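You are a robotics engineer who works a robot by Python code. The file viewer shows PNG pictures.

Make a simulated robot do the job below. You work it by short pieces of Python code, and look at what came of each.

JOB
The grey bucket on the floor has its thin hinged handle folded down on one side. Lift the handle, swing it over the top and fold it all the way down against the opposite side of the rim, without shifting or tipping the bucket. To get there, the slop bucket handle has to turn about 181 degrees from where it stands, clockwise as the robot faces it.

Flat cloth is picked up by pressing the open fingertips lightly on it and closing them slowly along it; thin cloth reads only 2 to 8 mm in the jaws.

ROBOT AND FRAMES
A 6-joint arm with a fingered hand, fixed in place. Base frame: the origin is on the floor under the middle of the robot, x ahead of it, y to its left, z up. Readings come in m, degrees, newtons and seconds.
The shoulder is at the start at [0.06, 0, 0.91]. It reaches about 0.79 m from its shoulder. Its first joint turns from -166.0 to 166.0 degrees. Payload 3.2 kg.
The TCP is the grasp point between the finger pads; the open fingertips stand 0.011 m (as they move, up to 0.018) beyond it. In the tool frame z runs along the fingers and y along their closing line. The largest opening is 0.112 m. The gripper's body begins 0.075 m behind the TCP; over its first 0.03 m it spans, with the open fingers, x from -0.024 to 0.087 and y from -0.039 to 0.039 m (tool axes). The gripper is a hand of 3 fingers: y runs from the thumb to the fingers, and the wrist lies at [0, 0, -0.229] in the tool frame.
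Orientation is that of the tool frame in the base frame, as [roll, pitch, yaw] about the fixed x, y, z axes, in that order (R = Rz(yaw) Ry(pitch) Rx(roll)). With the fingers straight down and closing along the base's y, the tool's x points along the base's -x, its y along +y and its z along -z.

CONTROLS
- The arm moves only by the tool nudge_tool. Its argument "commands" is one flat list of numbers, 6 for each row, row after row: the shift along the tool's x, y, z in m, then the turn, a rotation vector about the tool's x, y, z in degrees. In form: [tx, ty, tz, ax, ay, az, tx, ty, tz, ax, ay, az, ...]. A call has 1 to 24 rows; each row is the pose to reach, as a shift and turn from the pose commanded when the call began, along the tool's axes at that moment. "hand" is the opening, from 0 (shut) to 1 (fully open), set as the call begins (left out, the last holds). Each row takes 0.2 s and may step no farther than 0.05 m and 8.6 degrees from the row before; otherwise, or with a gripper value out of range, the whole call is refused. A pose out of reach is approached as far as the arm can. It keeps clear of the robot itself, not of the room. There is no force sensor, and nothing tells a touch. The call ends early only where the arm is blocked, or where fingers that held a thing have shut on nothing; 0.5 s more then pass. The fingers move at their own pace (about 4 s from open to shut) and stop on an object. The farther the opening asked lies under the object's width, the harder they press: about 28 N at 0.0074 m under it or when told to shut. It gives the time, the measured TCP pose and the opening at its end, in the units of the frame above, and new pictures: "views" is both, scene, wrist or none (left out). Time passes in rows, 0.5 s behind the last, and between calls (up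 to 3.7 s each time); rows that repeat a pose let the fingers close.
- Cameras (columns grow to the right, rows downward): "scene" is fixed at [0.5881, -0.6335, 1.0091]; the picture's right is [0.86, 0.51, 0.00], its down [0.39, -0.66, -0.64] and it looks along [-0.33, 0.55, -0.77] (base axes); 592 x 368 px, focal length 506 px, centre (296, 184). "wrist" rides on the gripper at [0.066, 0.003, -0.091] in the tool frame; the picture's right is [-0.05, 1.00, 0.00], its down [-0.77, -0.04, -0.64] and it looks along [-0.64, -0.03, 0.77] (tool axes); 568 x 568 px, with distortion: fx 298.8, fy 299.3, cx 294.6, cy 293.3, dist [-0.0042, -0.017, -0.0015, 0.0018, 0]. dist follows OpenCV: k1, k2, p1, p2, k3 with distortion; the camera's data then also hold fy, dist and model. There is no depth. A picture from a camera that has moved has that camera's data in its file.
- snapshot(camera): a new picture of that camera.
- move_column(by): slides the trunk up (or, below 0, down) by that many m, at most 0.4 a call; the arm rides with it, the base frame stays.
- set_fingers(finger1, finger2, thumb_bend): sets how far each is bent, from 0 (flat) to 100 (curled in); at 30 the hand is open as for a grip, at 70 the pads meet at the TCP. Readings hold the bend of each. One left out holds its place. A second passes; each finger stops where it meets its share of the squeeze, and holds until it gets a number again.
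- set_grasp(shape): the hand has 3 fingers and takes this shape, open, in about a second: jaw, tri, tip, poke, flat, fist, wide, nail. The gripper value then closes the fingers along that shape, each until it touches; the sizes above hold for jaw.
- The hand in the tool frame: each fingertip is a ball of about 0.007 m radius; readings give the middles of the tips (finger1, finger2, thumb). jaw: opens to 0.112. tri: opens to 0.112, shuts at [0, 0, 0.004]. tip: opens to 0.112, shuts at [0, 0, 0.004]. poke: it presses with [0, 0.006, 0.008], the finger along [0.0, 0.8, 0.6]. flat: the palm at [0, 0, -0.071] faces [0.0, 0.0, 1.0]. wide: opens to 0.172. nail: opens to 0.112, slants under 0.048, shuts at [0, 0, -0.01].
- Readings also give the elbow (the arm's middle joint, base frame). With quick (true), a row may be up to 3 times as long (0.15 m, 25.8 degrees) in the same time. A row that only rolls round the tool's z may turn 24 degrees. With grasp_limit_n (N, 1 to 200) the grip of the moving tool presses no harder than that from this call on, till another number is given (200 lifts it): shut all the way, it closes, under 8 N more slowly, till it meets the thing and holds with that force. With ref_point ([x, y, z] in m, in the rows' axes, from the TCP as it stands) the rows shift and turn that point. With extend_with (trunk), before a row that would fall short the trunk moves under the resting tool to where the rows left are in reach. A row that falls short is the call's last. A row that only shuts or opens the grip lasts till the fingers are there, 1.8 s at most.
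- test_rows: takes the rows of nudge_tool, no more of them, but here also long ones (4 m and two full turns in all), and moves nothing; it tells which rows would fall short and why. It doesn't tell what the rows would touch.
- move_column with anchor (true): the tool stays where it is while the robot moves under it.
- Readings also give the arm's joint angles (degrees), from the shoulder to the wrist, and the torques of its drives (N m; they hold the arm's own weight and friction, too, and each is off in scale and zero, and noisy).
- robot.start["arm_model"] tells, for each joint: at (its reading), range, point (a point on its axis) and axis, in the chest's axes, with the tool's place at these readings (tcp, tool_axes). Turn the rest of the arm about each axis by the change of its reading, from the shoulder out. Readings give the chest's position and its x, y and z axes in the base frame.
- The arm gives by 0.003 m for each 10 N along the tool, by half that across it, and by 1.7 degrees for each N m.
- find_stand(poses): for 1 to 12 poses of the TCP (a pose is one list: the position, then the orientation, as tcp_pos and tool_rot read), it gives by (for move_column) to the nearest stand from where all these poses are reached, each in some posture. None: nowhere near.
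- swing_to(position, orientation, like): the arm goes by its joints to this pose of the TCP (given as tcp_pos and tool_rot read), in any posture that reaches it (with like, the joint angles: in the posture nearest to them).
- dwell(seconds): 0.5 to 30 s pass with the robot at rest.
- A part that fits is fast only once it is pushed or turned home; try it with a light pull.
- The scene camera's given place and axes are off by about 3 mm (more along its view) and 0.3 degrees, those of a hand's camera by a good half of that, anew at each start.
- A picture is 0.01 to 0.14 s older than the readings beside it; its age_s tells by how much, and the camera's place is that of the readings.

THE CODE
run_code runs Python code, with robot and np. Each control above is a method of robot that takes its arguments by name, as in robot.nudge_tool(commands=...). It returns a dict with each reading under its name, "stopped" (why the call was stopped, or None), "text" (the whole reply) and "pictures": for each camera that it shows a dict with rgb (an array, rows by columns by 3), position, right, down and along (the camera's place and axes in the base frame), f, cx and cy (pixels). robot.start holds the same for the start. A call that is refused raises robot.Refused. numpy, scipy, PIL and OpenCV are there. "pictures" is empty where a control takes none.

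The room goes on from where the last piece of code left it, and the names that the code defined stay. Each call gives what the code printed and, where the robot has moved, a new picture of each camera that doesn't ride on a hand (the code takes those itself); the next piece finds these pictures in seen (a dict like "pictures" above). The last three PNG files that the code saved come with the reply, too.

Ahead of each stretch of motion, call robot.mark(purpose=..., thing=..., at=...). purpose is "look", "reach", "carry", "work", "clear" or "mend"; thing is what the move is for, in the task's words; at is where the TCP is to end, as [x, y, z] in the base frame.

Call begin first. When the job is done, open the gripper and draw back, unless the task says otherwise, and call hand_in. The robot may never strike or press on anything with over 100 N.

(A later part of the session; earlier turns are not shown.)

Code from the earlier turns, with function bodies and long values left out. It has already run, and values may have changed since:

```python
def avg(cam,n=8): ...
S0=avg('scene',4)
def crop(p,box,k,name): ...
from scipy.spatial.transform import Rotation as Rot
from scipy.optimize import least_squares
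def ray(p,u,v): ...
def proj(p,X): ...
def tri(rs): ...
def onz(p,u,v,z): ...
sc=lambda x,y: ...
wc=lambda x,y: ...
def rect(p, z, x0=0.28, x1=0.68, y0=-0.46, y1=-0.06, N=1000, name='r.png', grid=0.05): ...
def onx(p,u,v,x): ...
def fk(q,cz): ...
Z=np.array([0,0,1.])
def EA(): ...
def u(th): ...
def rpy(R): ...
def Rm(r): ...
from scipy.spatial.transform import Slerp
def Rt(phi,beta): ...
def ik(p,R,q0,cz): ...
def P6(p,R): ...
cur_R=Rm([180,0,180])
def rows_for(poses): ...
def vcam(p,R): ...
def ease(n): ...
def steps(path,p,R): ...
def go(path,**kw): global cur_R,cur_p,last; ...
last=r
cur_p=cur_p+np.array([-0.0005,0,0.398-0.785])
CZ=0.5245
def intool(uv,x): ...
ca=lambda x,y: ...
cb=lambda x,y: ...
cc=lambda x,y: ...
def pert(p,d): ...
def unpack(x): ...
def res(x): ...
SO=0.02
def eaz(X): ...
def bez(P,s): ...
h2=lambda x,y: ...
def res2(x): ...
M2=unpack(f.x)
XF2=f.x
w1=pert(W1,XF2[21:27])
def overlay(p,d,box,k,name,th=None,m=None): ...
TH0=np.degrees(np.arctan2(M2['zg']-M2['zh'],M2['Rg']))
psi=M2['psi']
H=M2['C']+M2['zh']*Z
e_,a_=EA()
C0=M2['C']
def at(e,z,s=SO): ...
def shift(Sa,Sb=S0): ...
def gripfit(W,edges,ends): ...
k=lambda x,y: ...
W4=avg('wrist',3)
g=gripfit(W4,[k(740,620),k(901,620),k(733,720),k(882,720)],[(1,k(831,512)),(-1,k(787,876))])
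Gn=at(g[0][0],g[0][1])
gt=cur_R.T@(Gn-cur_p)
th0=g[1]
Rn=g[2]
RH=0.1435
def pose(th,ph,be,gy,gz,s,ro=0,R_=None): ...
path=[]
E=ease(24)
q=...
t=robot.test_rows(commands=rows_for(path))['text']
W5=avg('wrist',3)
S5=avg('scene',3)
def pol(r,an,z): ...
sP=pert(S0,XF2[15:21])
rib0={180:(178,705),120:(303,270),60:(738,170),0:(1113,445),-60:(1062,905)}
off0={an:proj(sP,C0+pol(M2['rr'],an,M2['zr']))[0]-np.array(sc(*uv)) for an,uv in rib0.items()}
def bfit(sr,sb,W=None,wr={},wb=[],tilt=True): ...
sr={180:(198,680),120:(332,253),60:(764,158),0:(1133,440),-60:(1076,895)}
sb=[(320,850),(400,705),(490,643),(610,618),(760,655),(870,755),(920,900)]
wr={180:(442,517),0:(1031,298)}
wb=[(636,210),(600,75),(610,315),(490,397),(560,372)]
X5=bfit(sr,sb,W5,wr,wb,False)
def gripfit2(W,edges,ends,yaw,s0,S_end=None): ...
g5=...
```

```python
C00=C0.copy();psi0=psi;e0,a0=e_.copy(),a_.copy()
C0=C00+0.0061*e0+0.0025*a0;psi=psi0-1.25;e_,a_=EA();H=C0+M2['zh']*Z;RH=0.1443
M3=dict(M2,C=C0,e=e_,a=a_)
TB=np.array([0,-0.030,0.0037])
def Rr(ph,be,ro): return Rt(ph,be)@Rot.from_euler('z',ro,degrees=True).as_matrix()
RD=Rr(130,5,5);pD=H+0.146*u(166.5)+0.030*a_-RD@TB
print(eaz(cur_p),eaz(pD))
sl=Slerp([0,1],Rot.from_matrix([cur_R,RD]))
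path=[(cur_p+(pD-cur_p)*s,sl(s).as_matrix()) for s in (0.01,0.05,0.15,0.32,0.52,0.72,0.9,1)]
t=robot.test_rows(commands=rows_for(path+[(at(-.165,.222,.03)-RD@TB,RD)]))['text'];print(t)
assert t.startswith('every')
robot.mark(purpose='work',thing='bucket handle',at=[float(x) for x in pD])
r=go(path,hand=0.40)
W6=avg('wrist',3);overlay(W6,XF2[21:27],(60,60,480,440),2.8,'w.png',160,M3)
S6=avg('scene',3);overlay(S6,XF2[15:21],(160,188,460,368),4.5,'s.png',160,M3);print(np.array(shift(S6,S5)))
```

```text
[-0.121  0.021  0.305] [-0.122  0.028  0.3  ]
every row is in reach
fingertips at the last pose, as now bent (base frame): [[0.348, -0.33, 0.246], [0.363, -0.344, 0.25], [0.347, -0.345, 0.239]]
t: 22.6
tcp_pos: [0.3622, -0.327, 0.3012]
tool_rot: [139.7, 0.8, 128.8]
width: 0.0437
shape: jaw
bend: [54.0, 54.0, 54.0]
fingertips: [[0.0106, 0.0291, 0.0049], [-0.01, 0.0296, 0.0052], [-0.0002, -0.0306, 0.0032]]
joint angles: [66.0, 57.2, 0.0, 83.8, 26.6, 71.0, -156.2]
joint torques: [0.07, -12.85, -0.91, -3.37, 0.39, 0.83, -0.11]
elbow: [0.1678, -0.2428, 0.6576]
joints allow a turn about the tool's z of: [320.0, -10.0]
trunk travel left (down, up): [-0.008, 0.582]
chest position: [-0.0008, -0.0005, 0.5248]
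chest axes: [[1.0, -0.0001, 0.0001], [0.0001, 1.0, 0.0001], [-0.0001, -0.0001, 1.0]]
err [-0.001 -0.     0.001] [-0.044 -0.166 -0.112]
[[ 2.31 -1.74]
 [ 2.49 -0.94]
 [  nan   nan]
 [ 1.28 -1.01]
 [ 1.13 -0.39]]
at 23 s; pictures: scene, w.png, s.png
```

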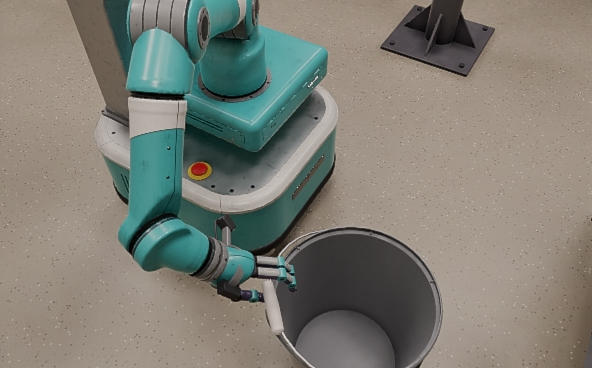

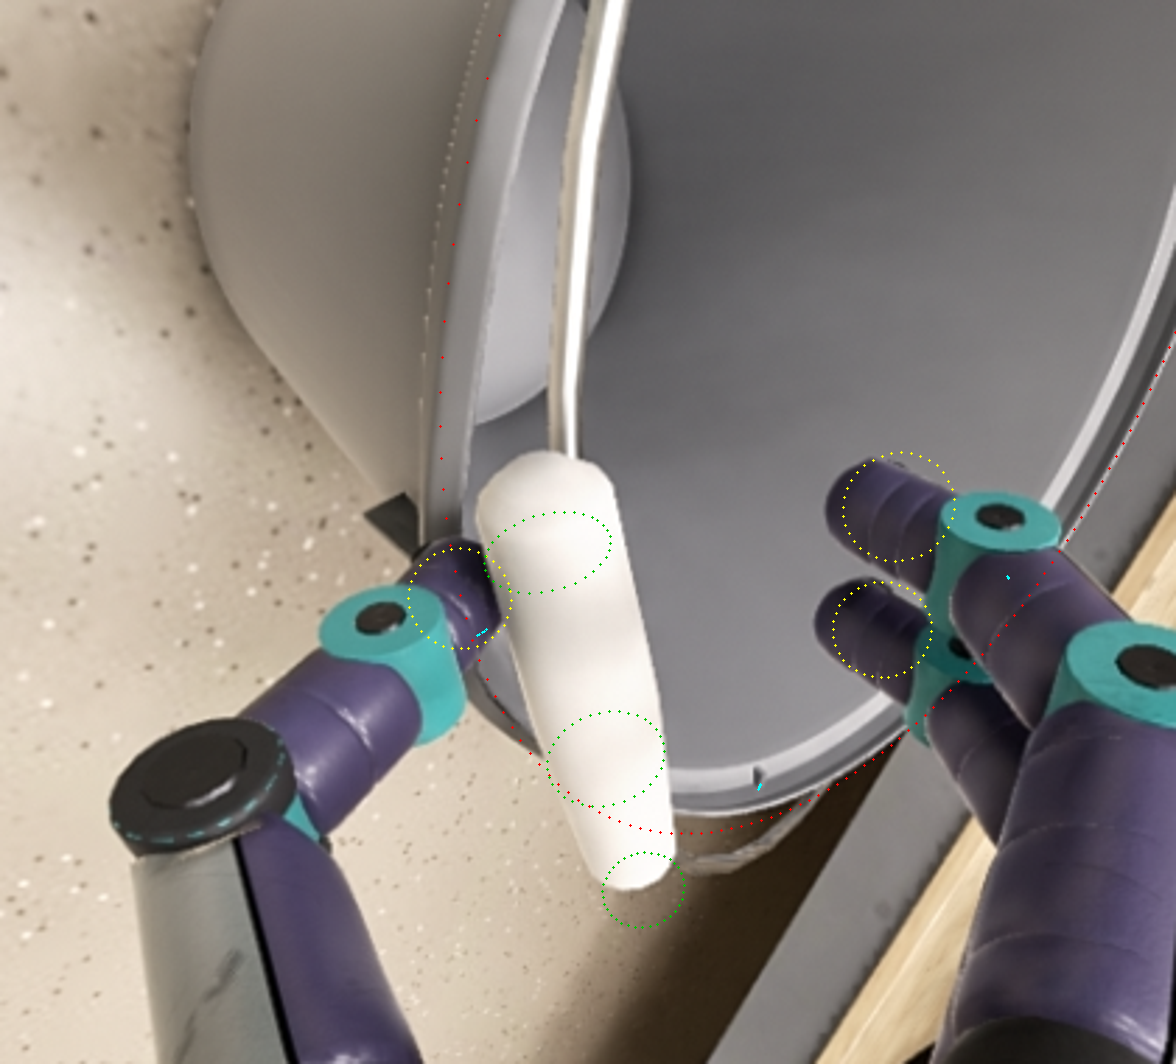

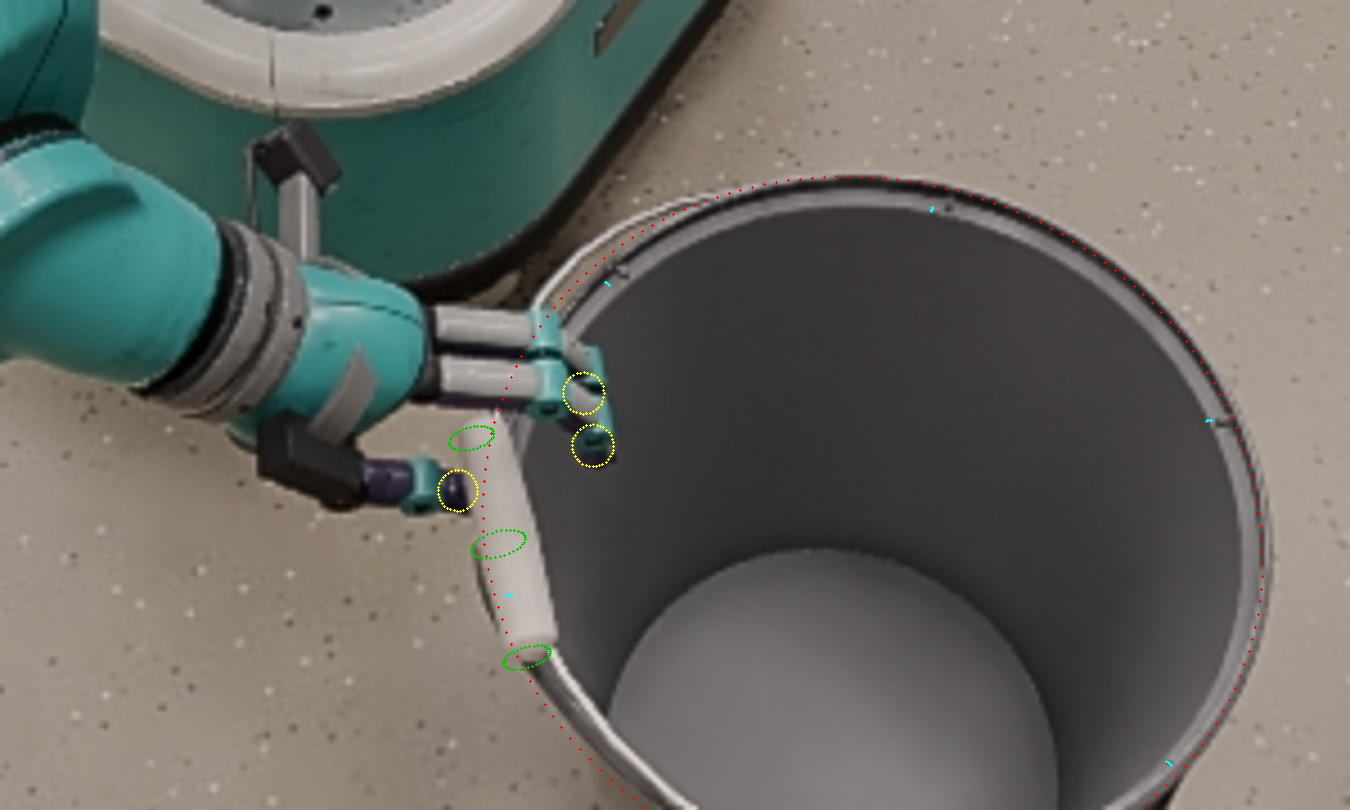

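```python
S7=avg('scene',4);W7=avg('wrist',3);print(np.array(shift(S7,S6)))
crop(S7,(240,208,480,368),6,'s.png');crop(W7,(0,0,568,568),2,'w.png')
```

```text
[[-0.   -0.  ]
 [ 0.01  0.  ]
 [-0.01 -0.03]
 [ 0.03 -0.  ]
 [ 0.   -0.01]]
at 23 s; pictures: s.png, w.png
```

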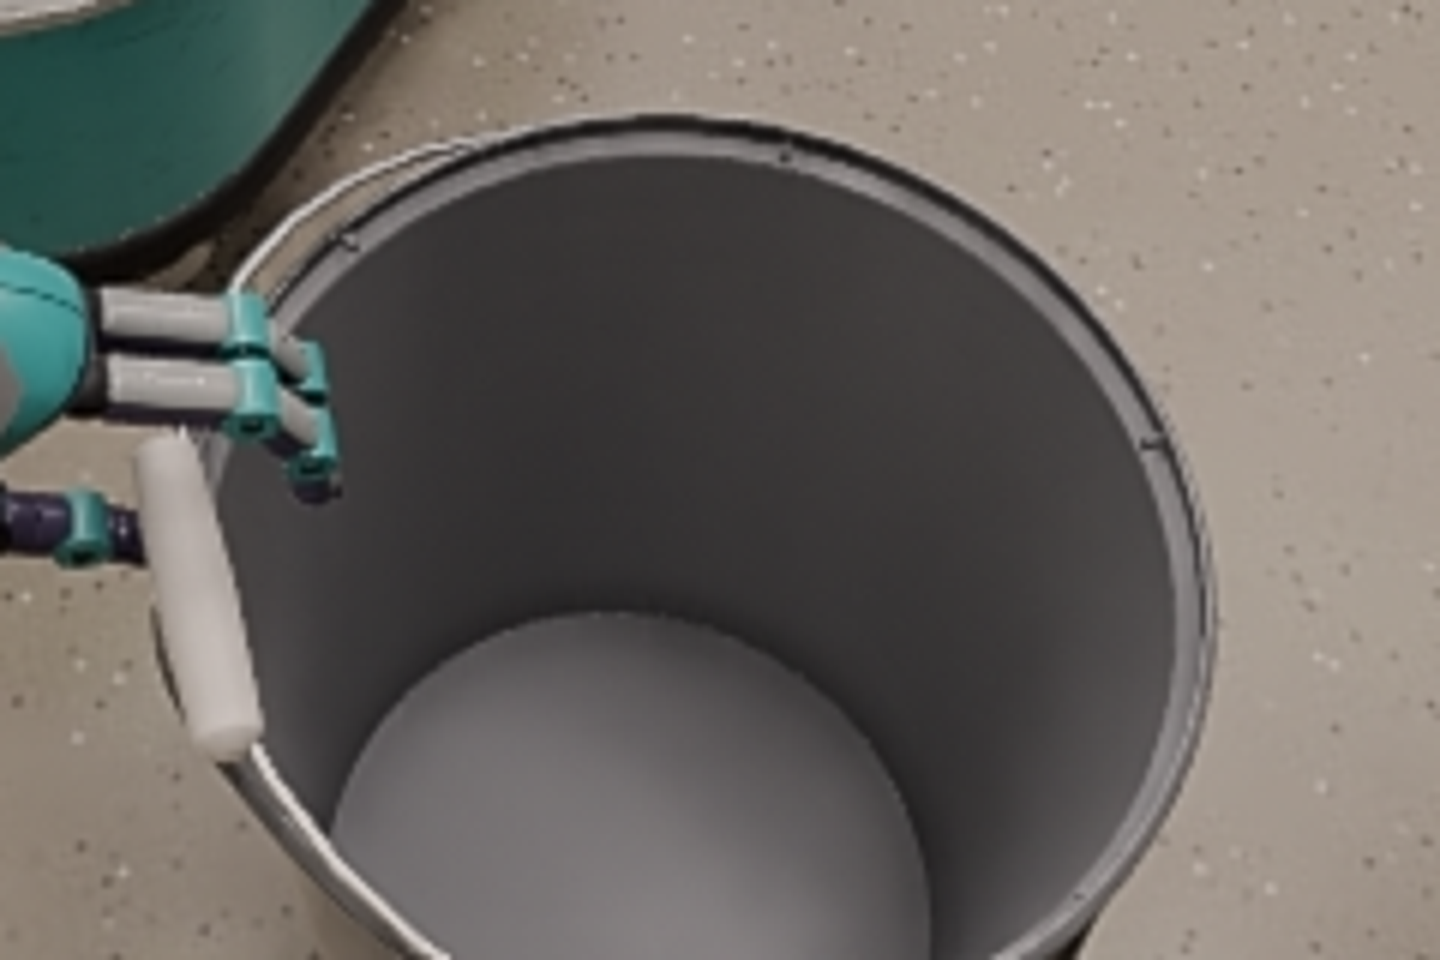

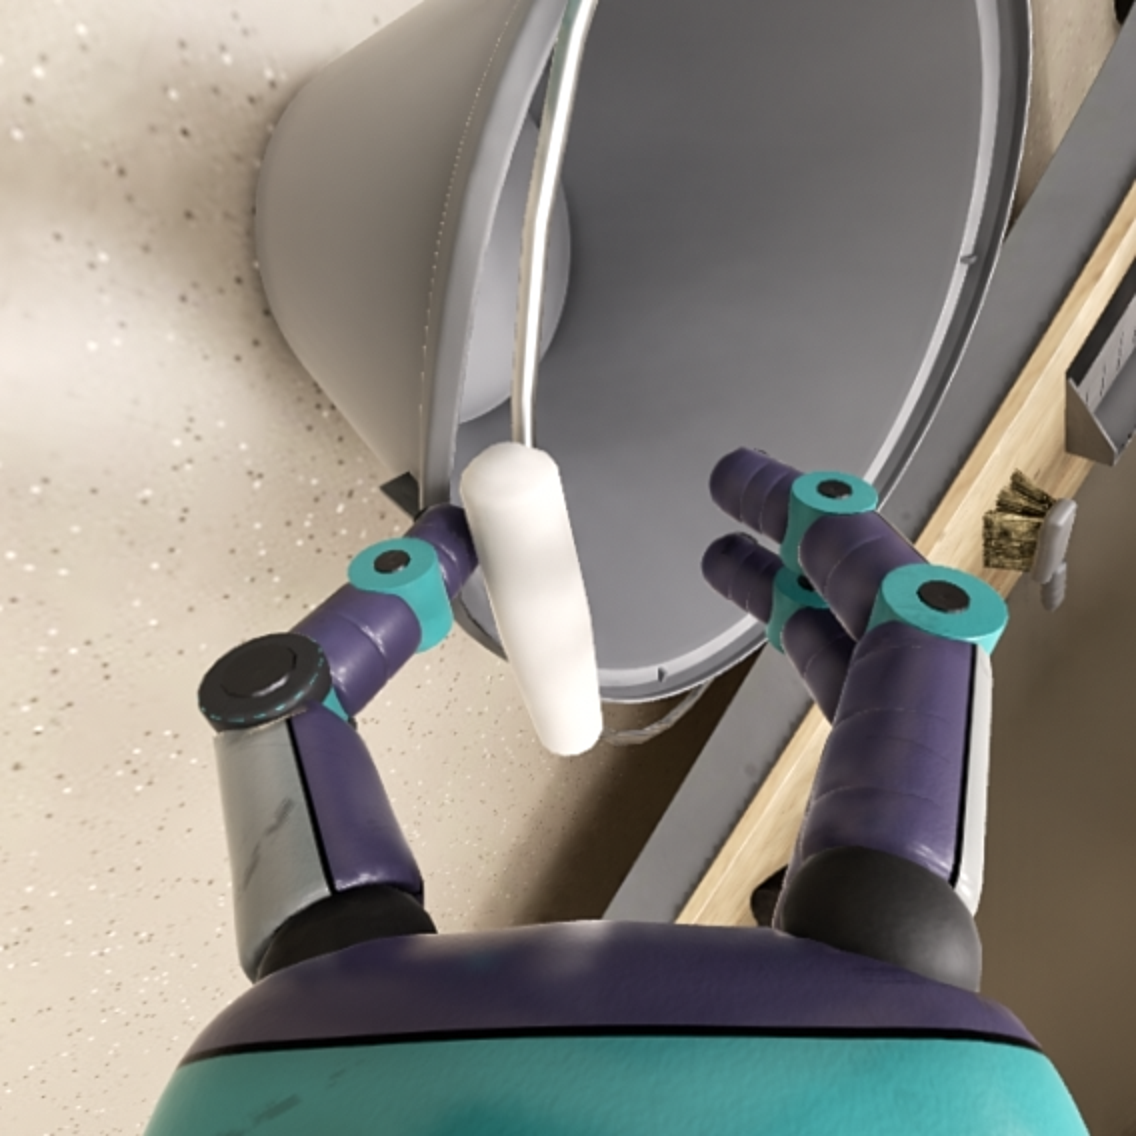

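```python
C0=C00.copy();psi=psi0;e_,a_=EA()
sr={120:(348,241),60:(786,155),0:(1150,443),-60:(1078,897)}
sb=[(333,835),(400,705),(490,642),(620,611),(770,648),(880,745),(932,900)]
wr={-120:(661,674),0:(967,260)};wb=[(570,250),(555,320),(480,418)]
X7t=bfit(sr,sb,W7,wr,wb);X7=bfit(sr,sb,W7,wr,wb,False);bfit(sr,sb);X7s=bfit(sr,sb,tilt=False)
Xb=(X7+X7s)/2
C0=C00+Xb[0]*e0+Xb[1]*a0;psi=psi0+np.degrees(Xb[5]);e_,a_=EA();H=C0+M2['zh']*Z;M3=dict(M2,C=C0,e=e_,a=a_)
g7=gripfit2(W7,[h2(486,590),h2(584,590),h2(505,650),h2(594,650)],[(1,h2(511,483)),(-1,h2(569,731))],0,0,(226,742))
print('R',np.hypot(g7[0],g7[1]-H[2]),'th',np.degrees(np.arctan2(g7[1]-H[2],g7[0])))
for t in last['fingertips']: print(eaz(np.array(last['tcp_pos'])+Rm(last['tool_rot'])@np.array(t))*1000)
w7=pert(W7,XF2[21:27])
for uv in [(419,490),(421,400),(430,290),(455,160)]: print([ (eaz(onz(w7,*h2(*uv),z))*1000).round(0) for z in (.247,.255)])
for uv in [(427,490),(432,400),(445,290),(475,160)]: print((eaz(onz(w7,*h2(*uv),.26))*1000).round(0))
```

```text
e,a,z mm [10.017  4.01  -1.379] rot e,a,z deg [ 0.01   0.034 -2.674] cost 9.66
e,a,z mm [ 9.601  3.769 -0.   ] rot e,a,z deg [ 0.     0.    -2.738] cost 11.73
e,a,z mm [11.347  2.056  0.84 ] rot e,a,z deg [-0.273 -0.379 -2.721] cost 0.67
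e,a,z mm [10.707  3.086 -0.   ] rot e,a,z deg [-0.    -0.    -2.417] cost 1.6
[-137.827  290.059   -0.272] [ 0.5  0.6  0.8  0.5 -0.5 -0.9  0.8  1.5 -0.4  0.5 -0.3]
R 0.14534013165708085 th 161.4971948928843
[-101.048   32.739  316.135]
[-102.533   12.188  316.517]
[-148.576   26.135  278.973]
[array([-140.,   20.,  247.]), array([-142.,   26.,  255.])]
[array([-132.,   41.,  247.]), array([-135.,   44.,  255.])]
[array([-123.,   61.,  247.]), array([-127.,   63.,  255.])]
[array([-111.,   81.,  247.]), array([-115.,   82.,  255.])]
[-142.   28.  260.]
[-135.   46.  260.]
[-126.   64.  260.]
[-114.   82.  260.]
at 23 s; pictures: none, as the robot has not moved
```

```python
TB=np.array([0,-0.0306,0.0032]);t0=eaz(cur_p+cur_R@TB);print(t0*1000)
zs=t0[2]+(0.217-t0[2])*ease(13)
es=np.interp(-zs,[-t0[2],-0.268,-0.260,-0.228,-0.217],[t0[0],-0.1505,-0.1518,-0.152,-0.155])
path=[(at(e,z,t0[1])-RD@TB,RD) for e,z in zip(es,zs)]
robot.mark(purpose='work',thing='bucket handle',at=[float(x) for x in path[-1][0]])
r=go(path)
for t in last['fingertips']: print(eaz(np.array(last['tcp_pos'])+Rm(last['tool_rot'])@np.array(t))*1000)
W8=avg('wrist',3);crop(W8,(0,0,568,568),2,'w.png')
S8=avg('scene',3);overlay(S8,XF2[15:21],(160,188,460,368),4.5,'s.png',178.4,M3);print(np.array(shift(S8,S7)))
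```

```text
[-147.409   25.671  278.012]
t: 25.6
tcp_pos: [0.3581, -0.3324, 0.2412]
tool_rot: [139.8, 0.8, 129.1]
width: 0.0437
shape: jaw
bend: [54.0, 54.0, 54.0]
fingertips: [[0.0106, 0.0291, 0.0049], [-0.01, 0.0296, 0.0052], [-0.0002, -0.0306, 0.0032]]
joint angles: [66.7, 66.8, 0.0, 78.7, 29.2, 67.7, -159.3]
joint torques: [0.81, -13.33, -0.81, -2.9, 0.26, 0.62, -0.2]
elbow: [0.1738, -0.2616, 0.6073]
joints allow a turn about the tool's z of: [330.0, -10.0]
trunk travel left (down, up): [-0.008, 0.582]
chest position: [-0.0008, -0.0005, 0.5248]
chest axes: [[1.0, 0.0001, 0.0001], [-0.0001, 1.0, 0.0], [-0.0001, 0.0, 1.0]]
err [-0.    -0.     0.002] [ 0.052  0.028 -0.341]
[-107.775   31.9    256.091]
[-109.152   11.341  256.472]
[-155.333   25.054  219.01 ]
[[ 0.51 -0.17]
 [-0.1  -0.02]
 [  nan   nan]
 [-0.02  0.02]
 [ 0.08 -0.13]]
at 26 s; pictures: scene, w.png, s.png
```

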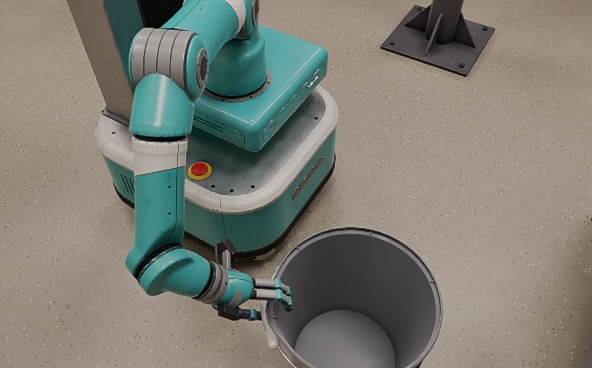

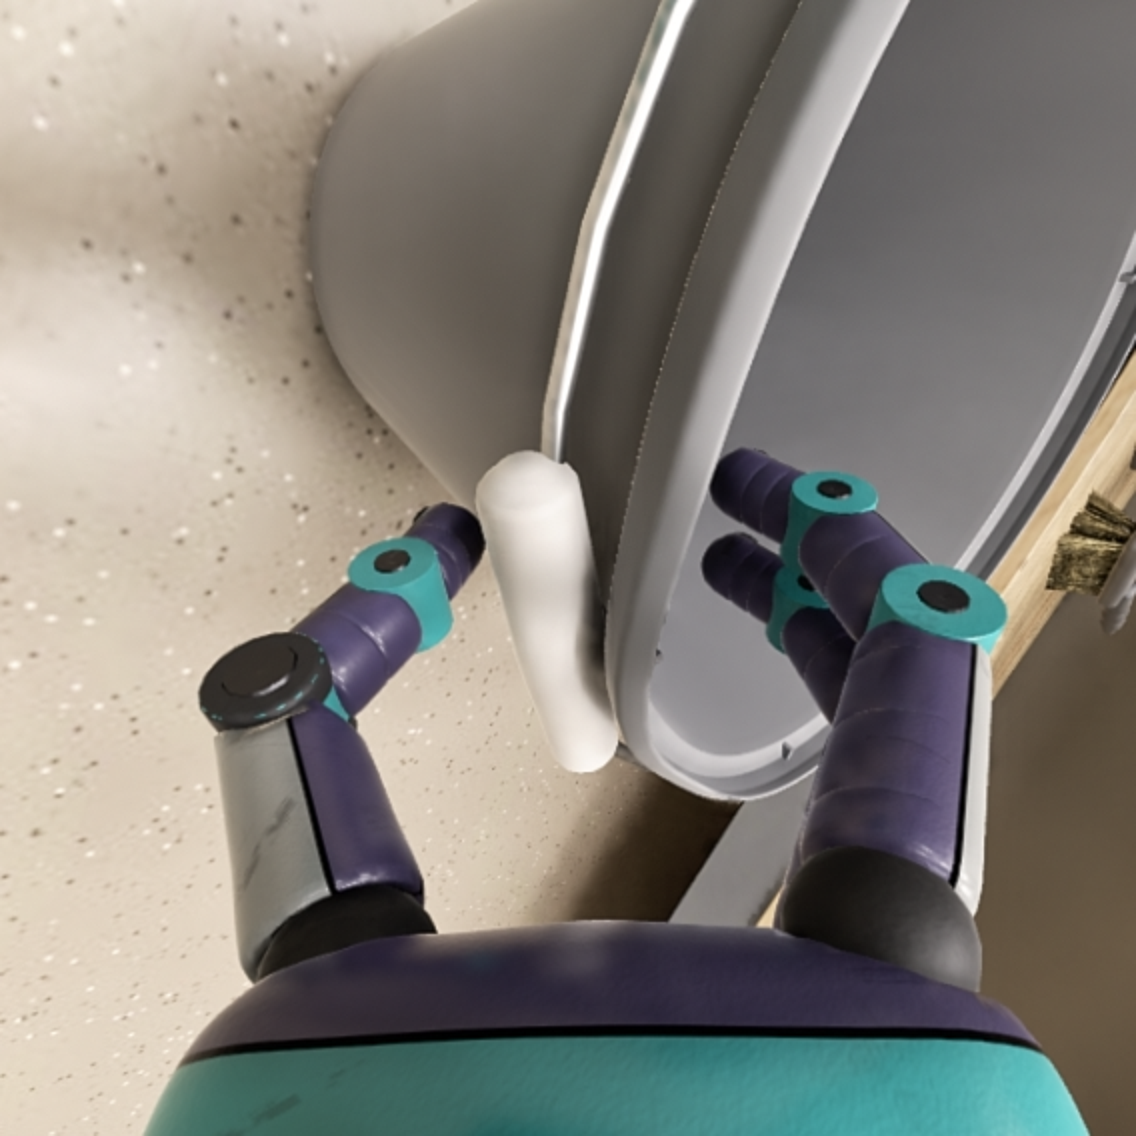

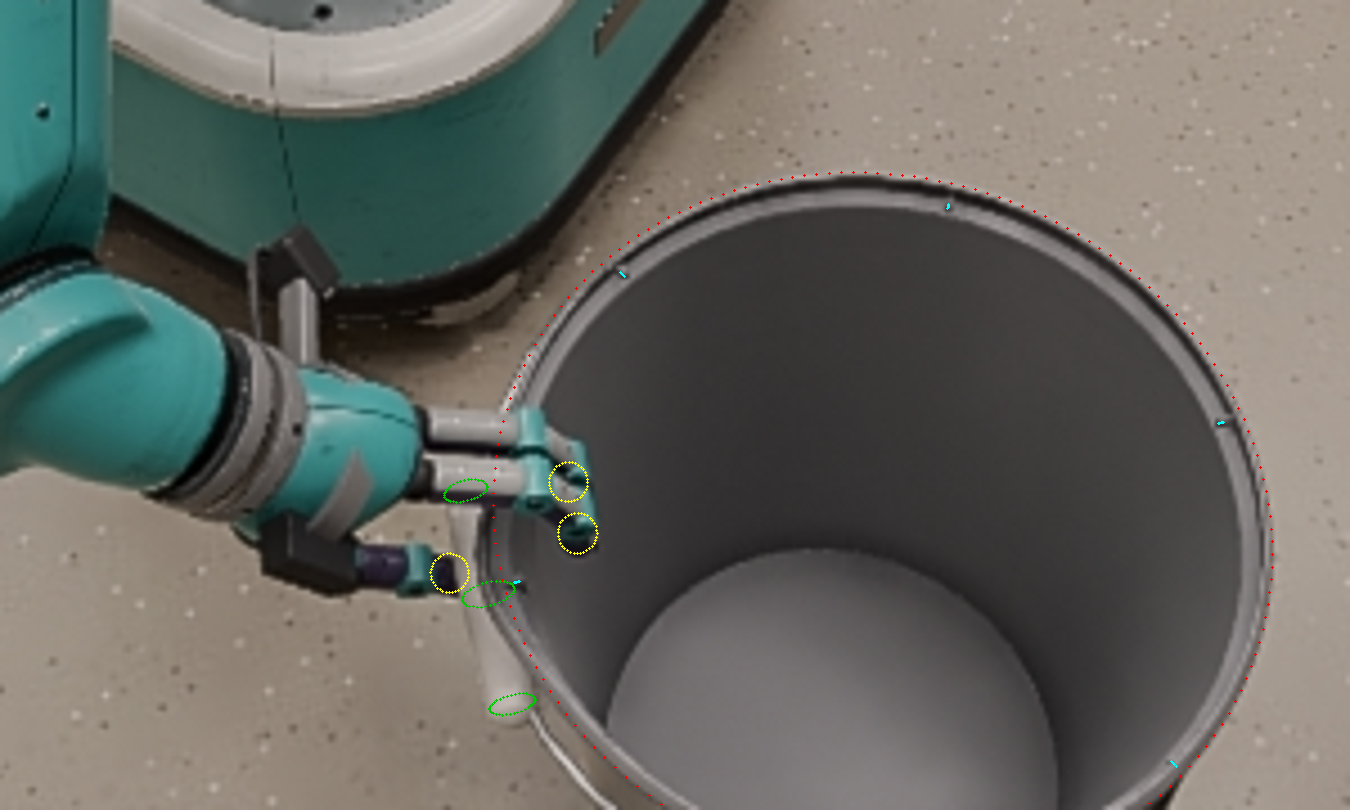

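```python
g8=gripfit2(W8,[h2(500,590),h2(596,590),h2(520,660)],[(1,h2(528,490)),(-1,h2(583,746))],0,0)
print('R',np.hypot(g8[0],g8[1]-H[2]),'th',np.degrees(np.arctan2(g8[1]-H[2],g8[0]))%360)
ds=[(-.001,0),(-.004,.001),(-.009,.004),(-.015,.013),(-.022,.03),(-.030,.055),(-.037,.085),(-.043,.115),(-.047,.14),(-.049,.155),(-.05,.16)]
RE=Rr(112,5,5);sl=Slerp([0,1],Rot.from_matrix([cur_R,RE]))
path=[(cur_p+de*e_+dz_*Z,sl(float(np.clip((dz_-.02)/.14,0,1))).as_matrix()) for de,dz_ in ds]
t=robot.test_rows(commands=rows_for(path))['text'];print(t);assert t.startswith('every')
robot.mark(purpose='clear',thing='bucket handle',at=[float(x) for x in path[-1][0]])
r=go(path,hand=1.0)
W9=avg('wrist',3);crop(W9,(0,0,568,568),2,'w.png')
S9=avg('scene',3);crop(S9,(240,208,480,368),6,'s.png');print(np.array(shift(S9,S8)))
```

```text
[-143.38   234.038   -0.616] [-0.4 -0.5  0.1 -0.5 -0.6  0.4  0.4 -0.6]
R 0.14372132040387586 th 183.94882593263495
every row is in reach
fingertips at the last pose, as now bent (base frame): [[0.339, -0.342, 0.406], [0.352, -0.357, 0.407], [0.303, -0.384, 0.385]]
t: 28.2
tcp_pos: [0.3227, -0.3662, 0.4016]
tool_rot: [157.4, 2.9, 127.9]
width: 0.1119
shape: jaw
bend: [30.0, 30.0, 27.0]
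fingertips: [[0.0098, 0.063, 0.0051], [-0.0099, 0.0632, 0.0038], [-0.0001, -0.0649, 0.0041]]
joint angles: [65.4, 40.1, 0.0, 83.7, 5.6, 72.4, -137.6]
joint torques: [0.72, -11.27, -0.93, -4.23, 0.31, 0.48, -0.29]
elbow: [0.1514, -0.1973, 0.728]
joints allow a turn about the tool's z of: [310.0, -30.0]
trunk travel left (down, up): [-0.008, 0.582]
chest position: [-0.0008, -0.0005, 0.5248]
chest axes: [[1.0, 0.0, 0.0001], [0.0, 1.0, 0.0], [-0.0001, 0.0, 1.0]]
err [0.    0.001 0.002] [-0.22  -0.191  0.05 ]
[[ 3.45 -3.56]
 [ 0.07 -0.03]
 [ 0.47  0.45]
 [-0.03  0.03]
 [-0.41  0.4 ]]
at 28 s; pictures: scene, w.png, s.png
```

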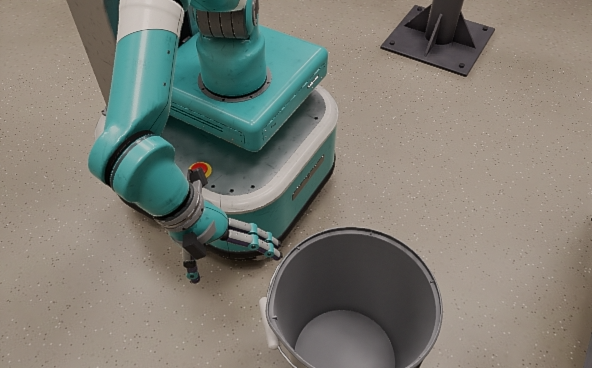

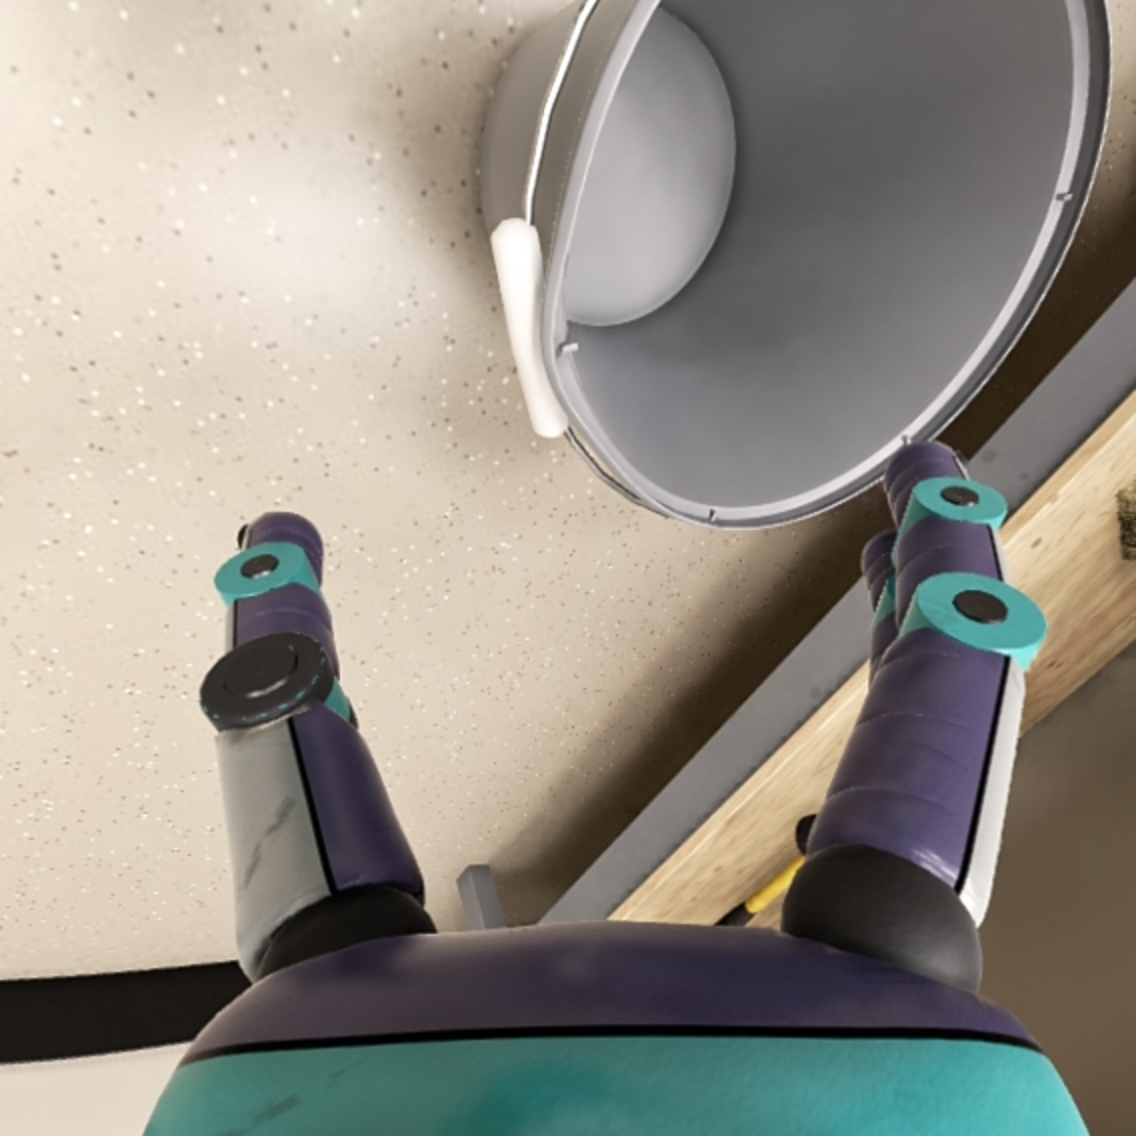

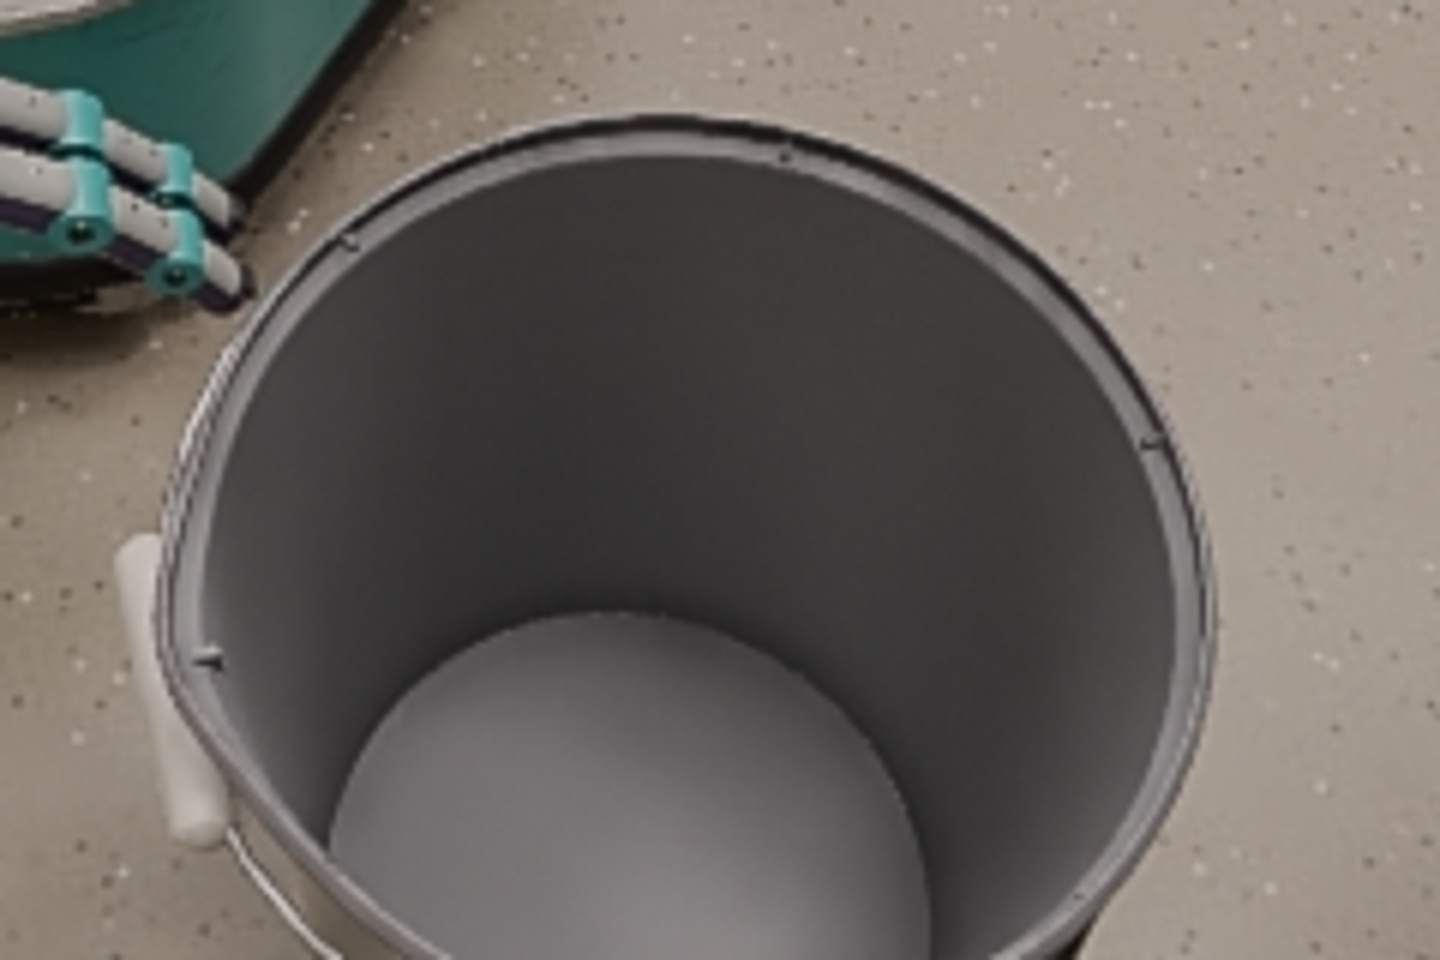

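```python
cur_p_save=cur_p;cur_p=at(-.144,.236,0)
g9=gripfit2(W9,[h2(502,310),h2(543,300),h2(510,350)],[(1,h2(514,235)),(-1,h2(550,425))],0,0,(196,828));cur_p=cur_p_save
th=np.degrees(np.arctan2(g9[1]-H[2],g9[0]))%360;print('angle',th,'travel',th-TH0)
C0=C00.copy();psi=psi0;e_,a_=EA()
bfit({180:(208,659),120:(348,241),60:(786,155),0:(1150,443),-60:(1078,897)},[(332,835),(400,705),(490,642),(620,611),(770,648),(880,745),(932,900)])
```

```text
[-147.796  236.279   -0.284] [-1.3 -2.3 -0.3 -1.5 -1.2 -0.4  0.7 -0.4  1.4 -0.3]
angle 182.96540864253646 travel 185.58259995877376
e,a,z mm [11.257  2.175  0.709] rot e,a,z deg [-0.308 -0.286 -2.762] cost 0.94
at 28 s; pictures: none, as the robot has not moved
```

Request:
hand_in()

```text
Handed in.
```

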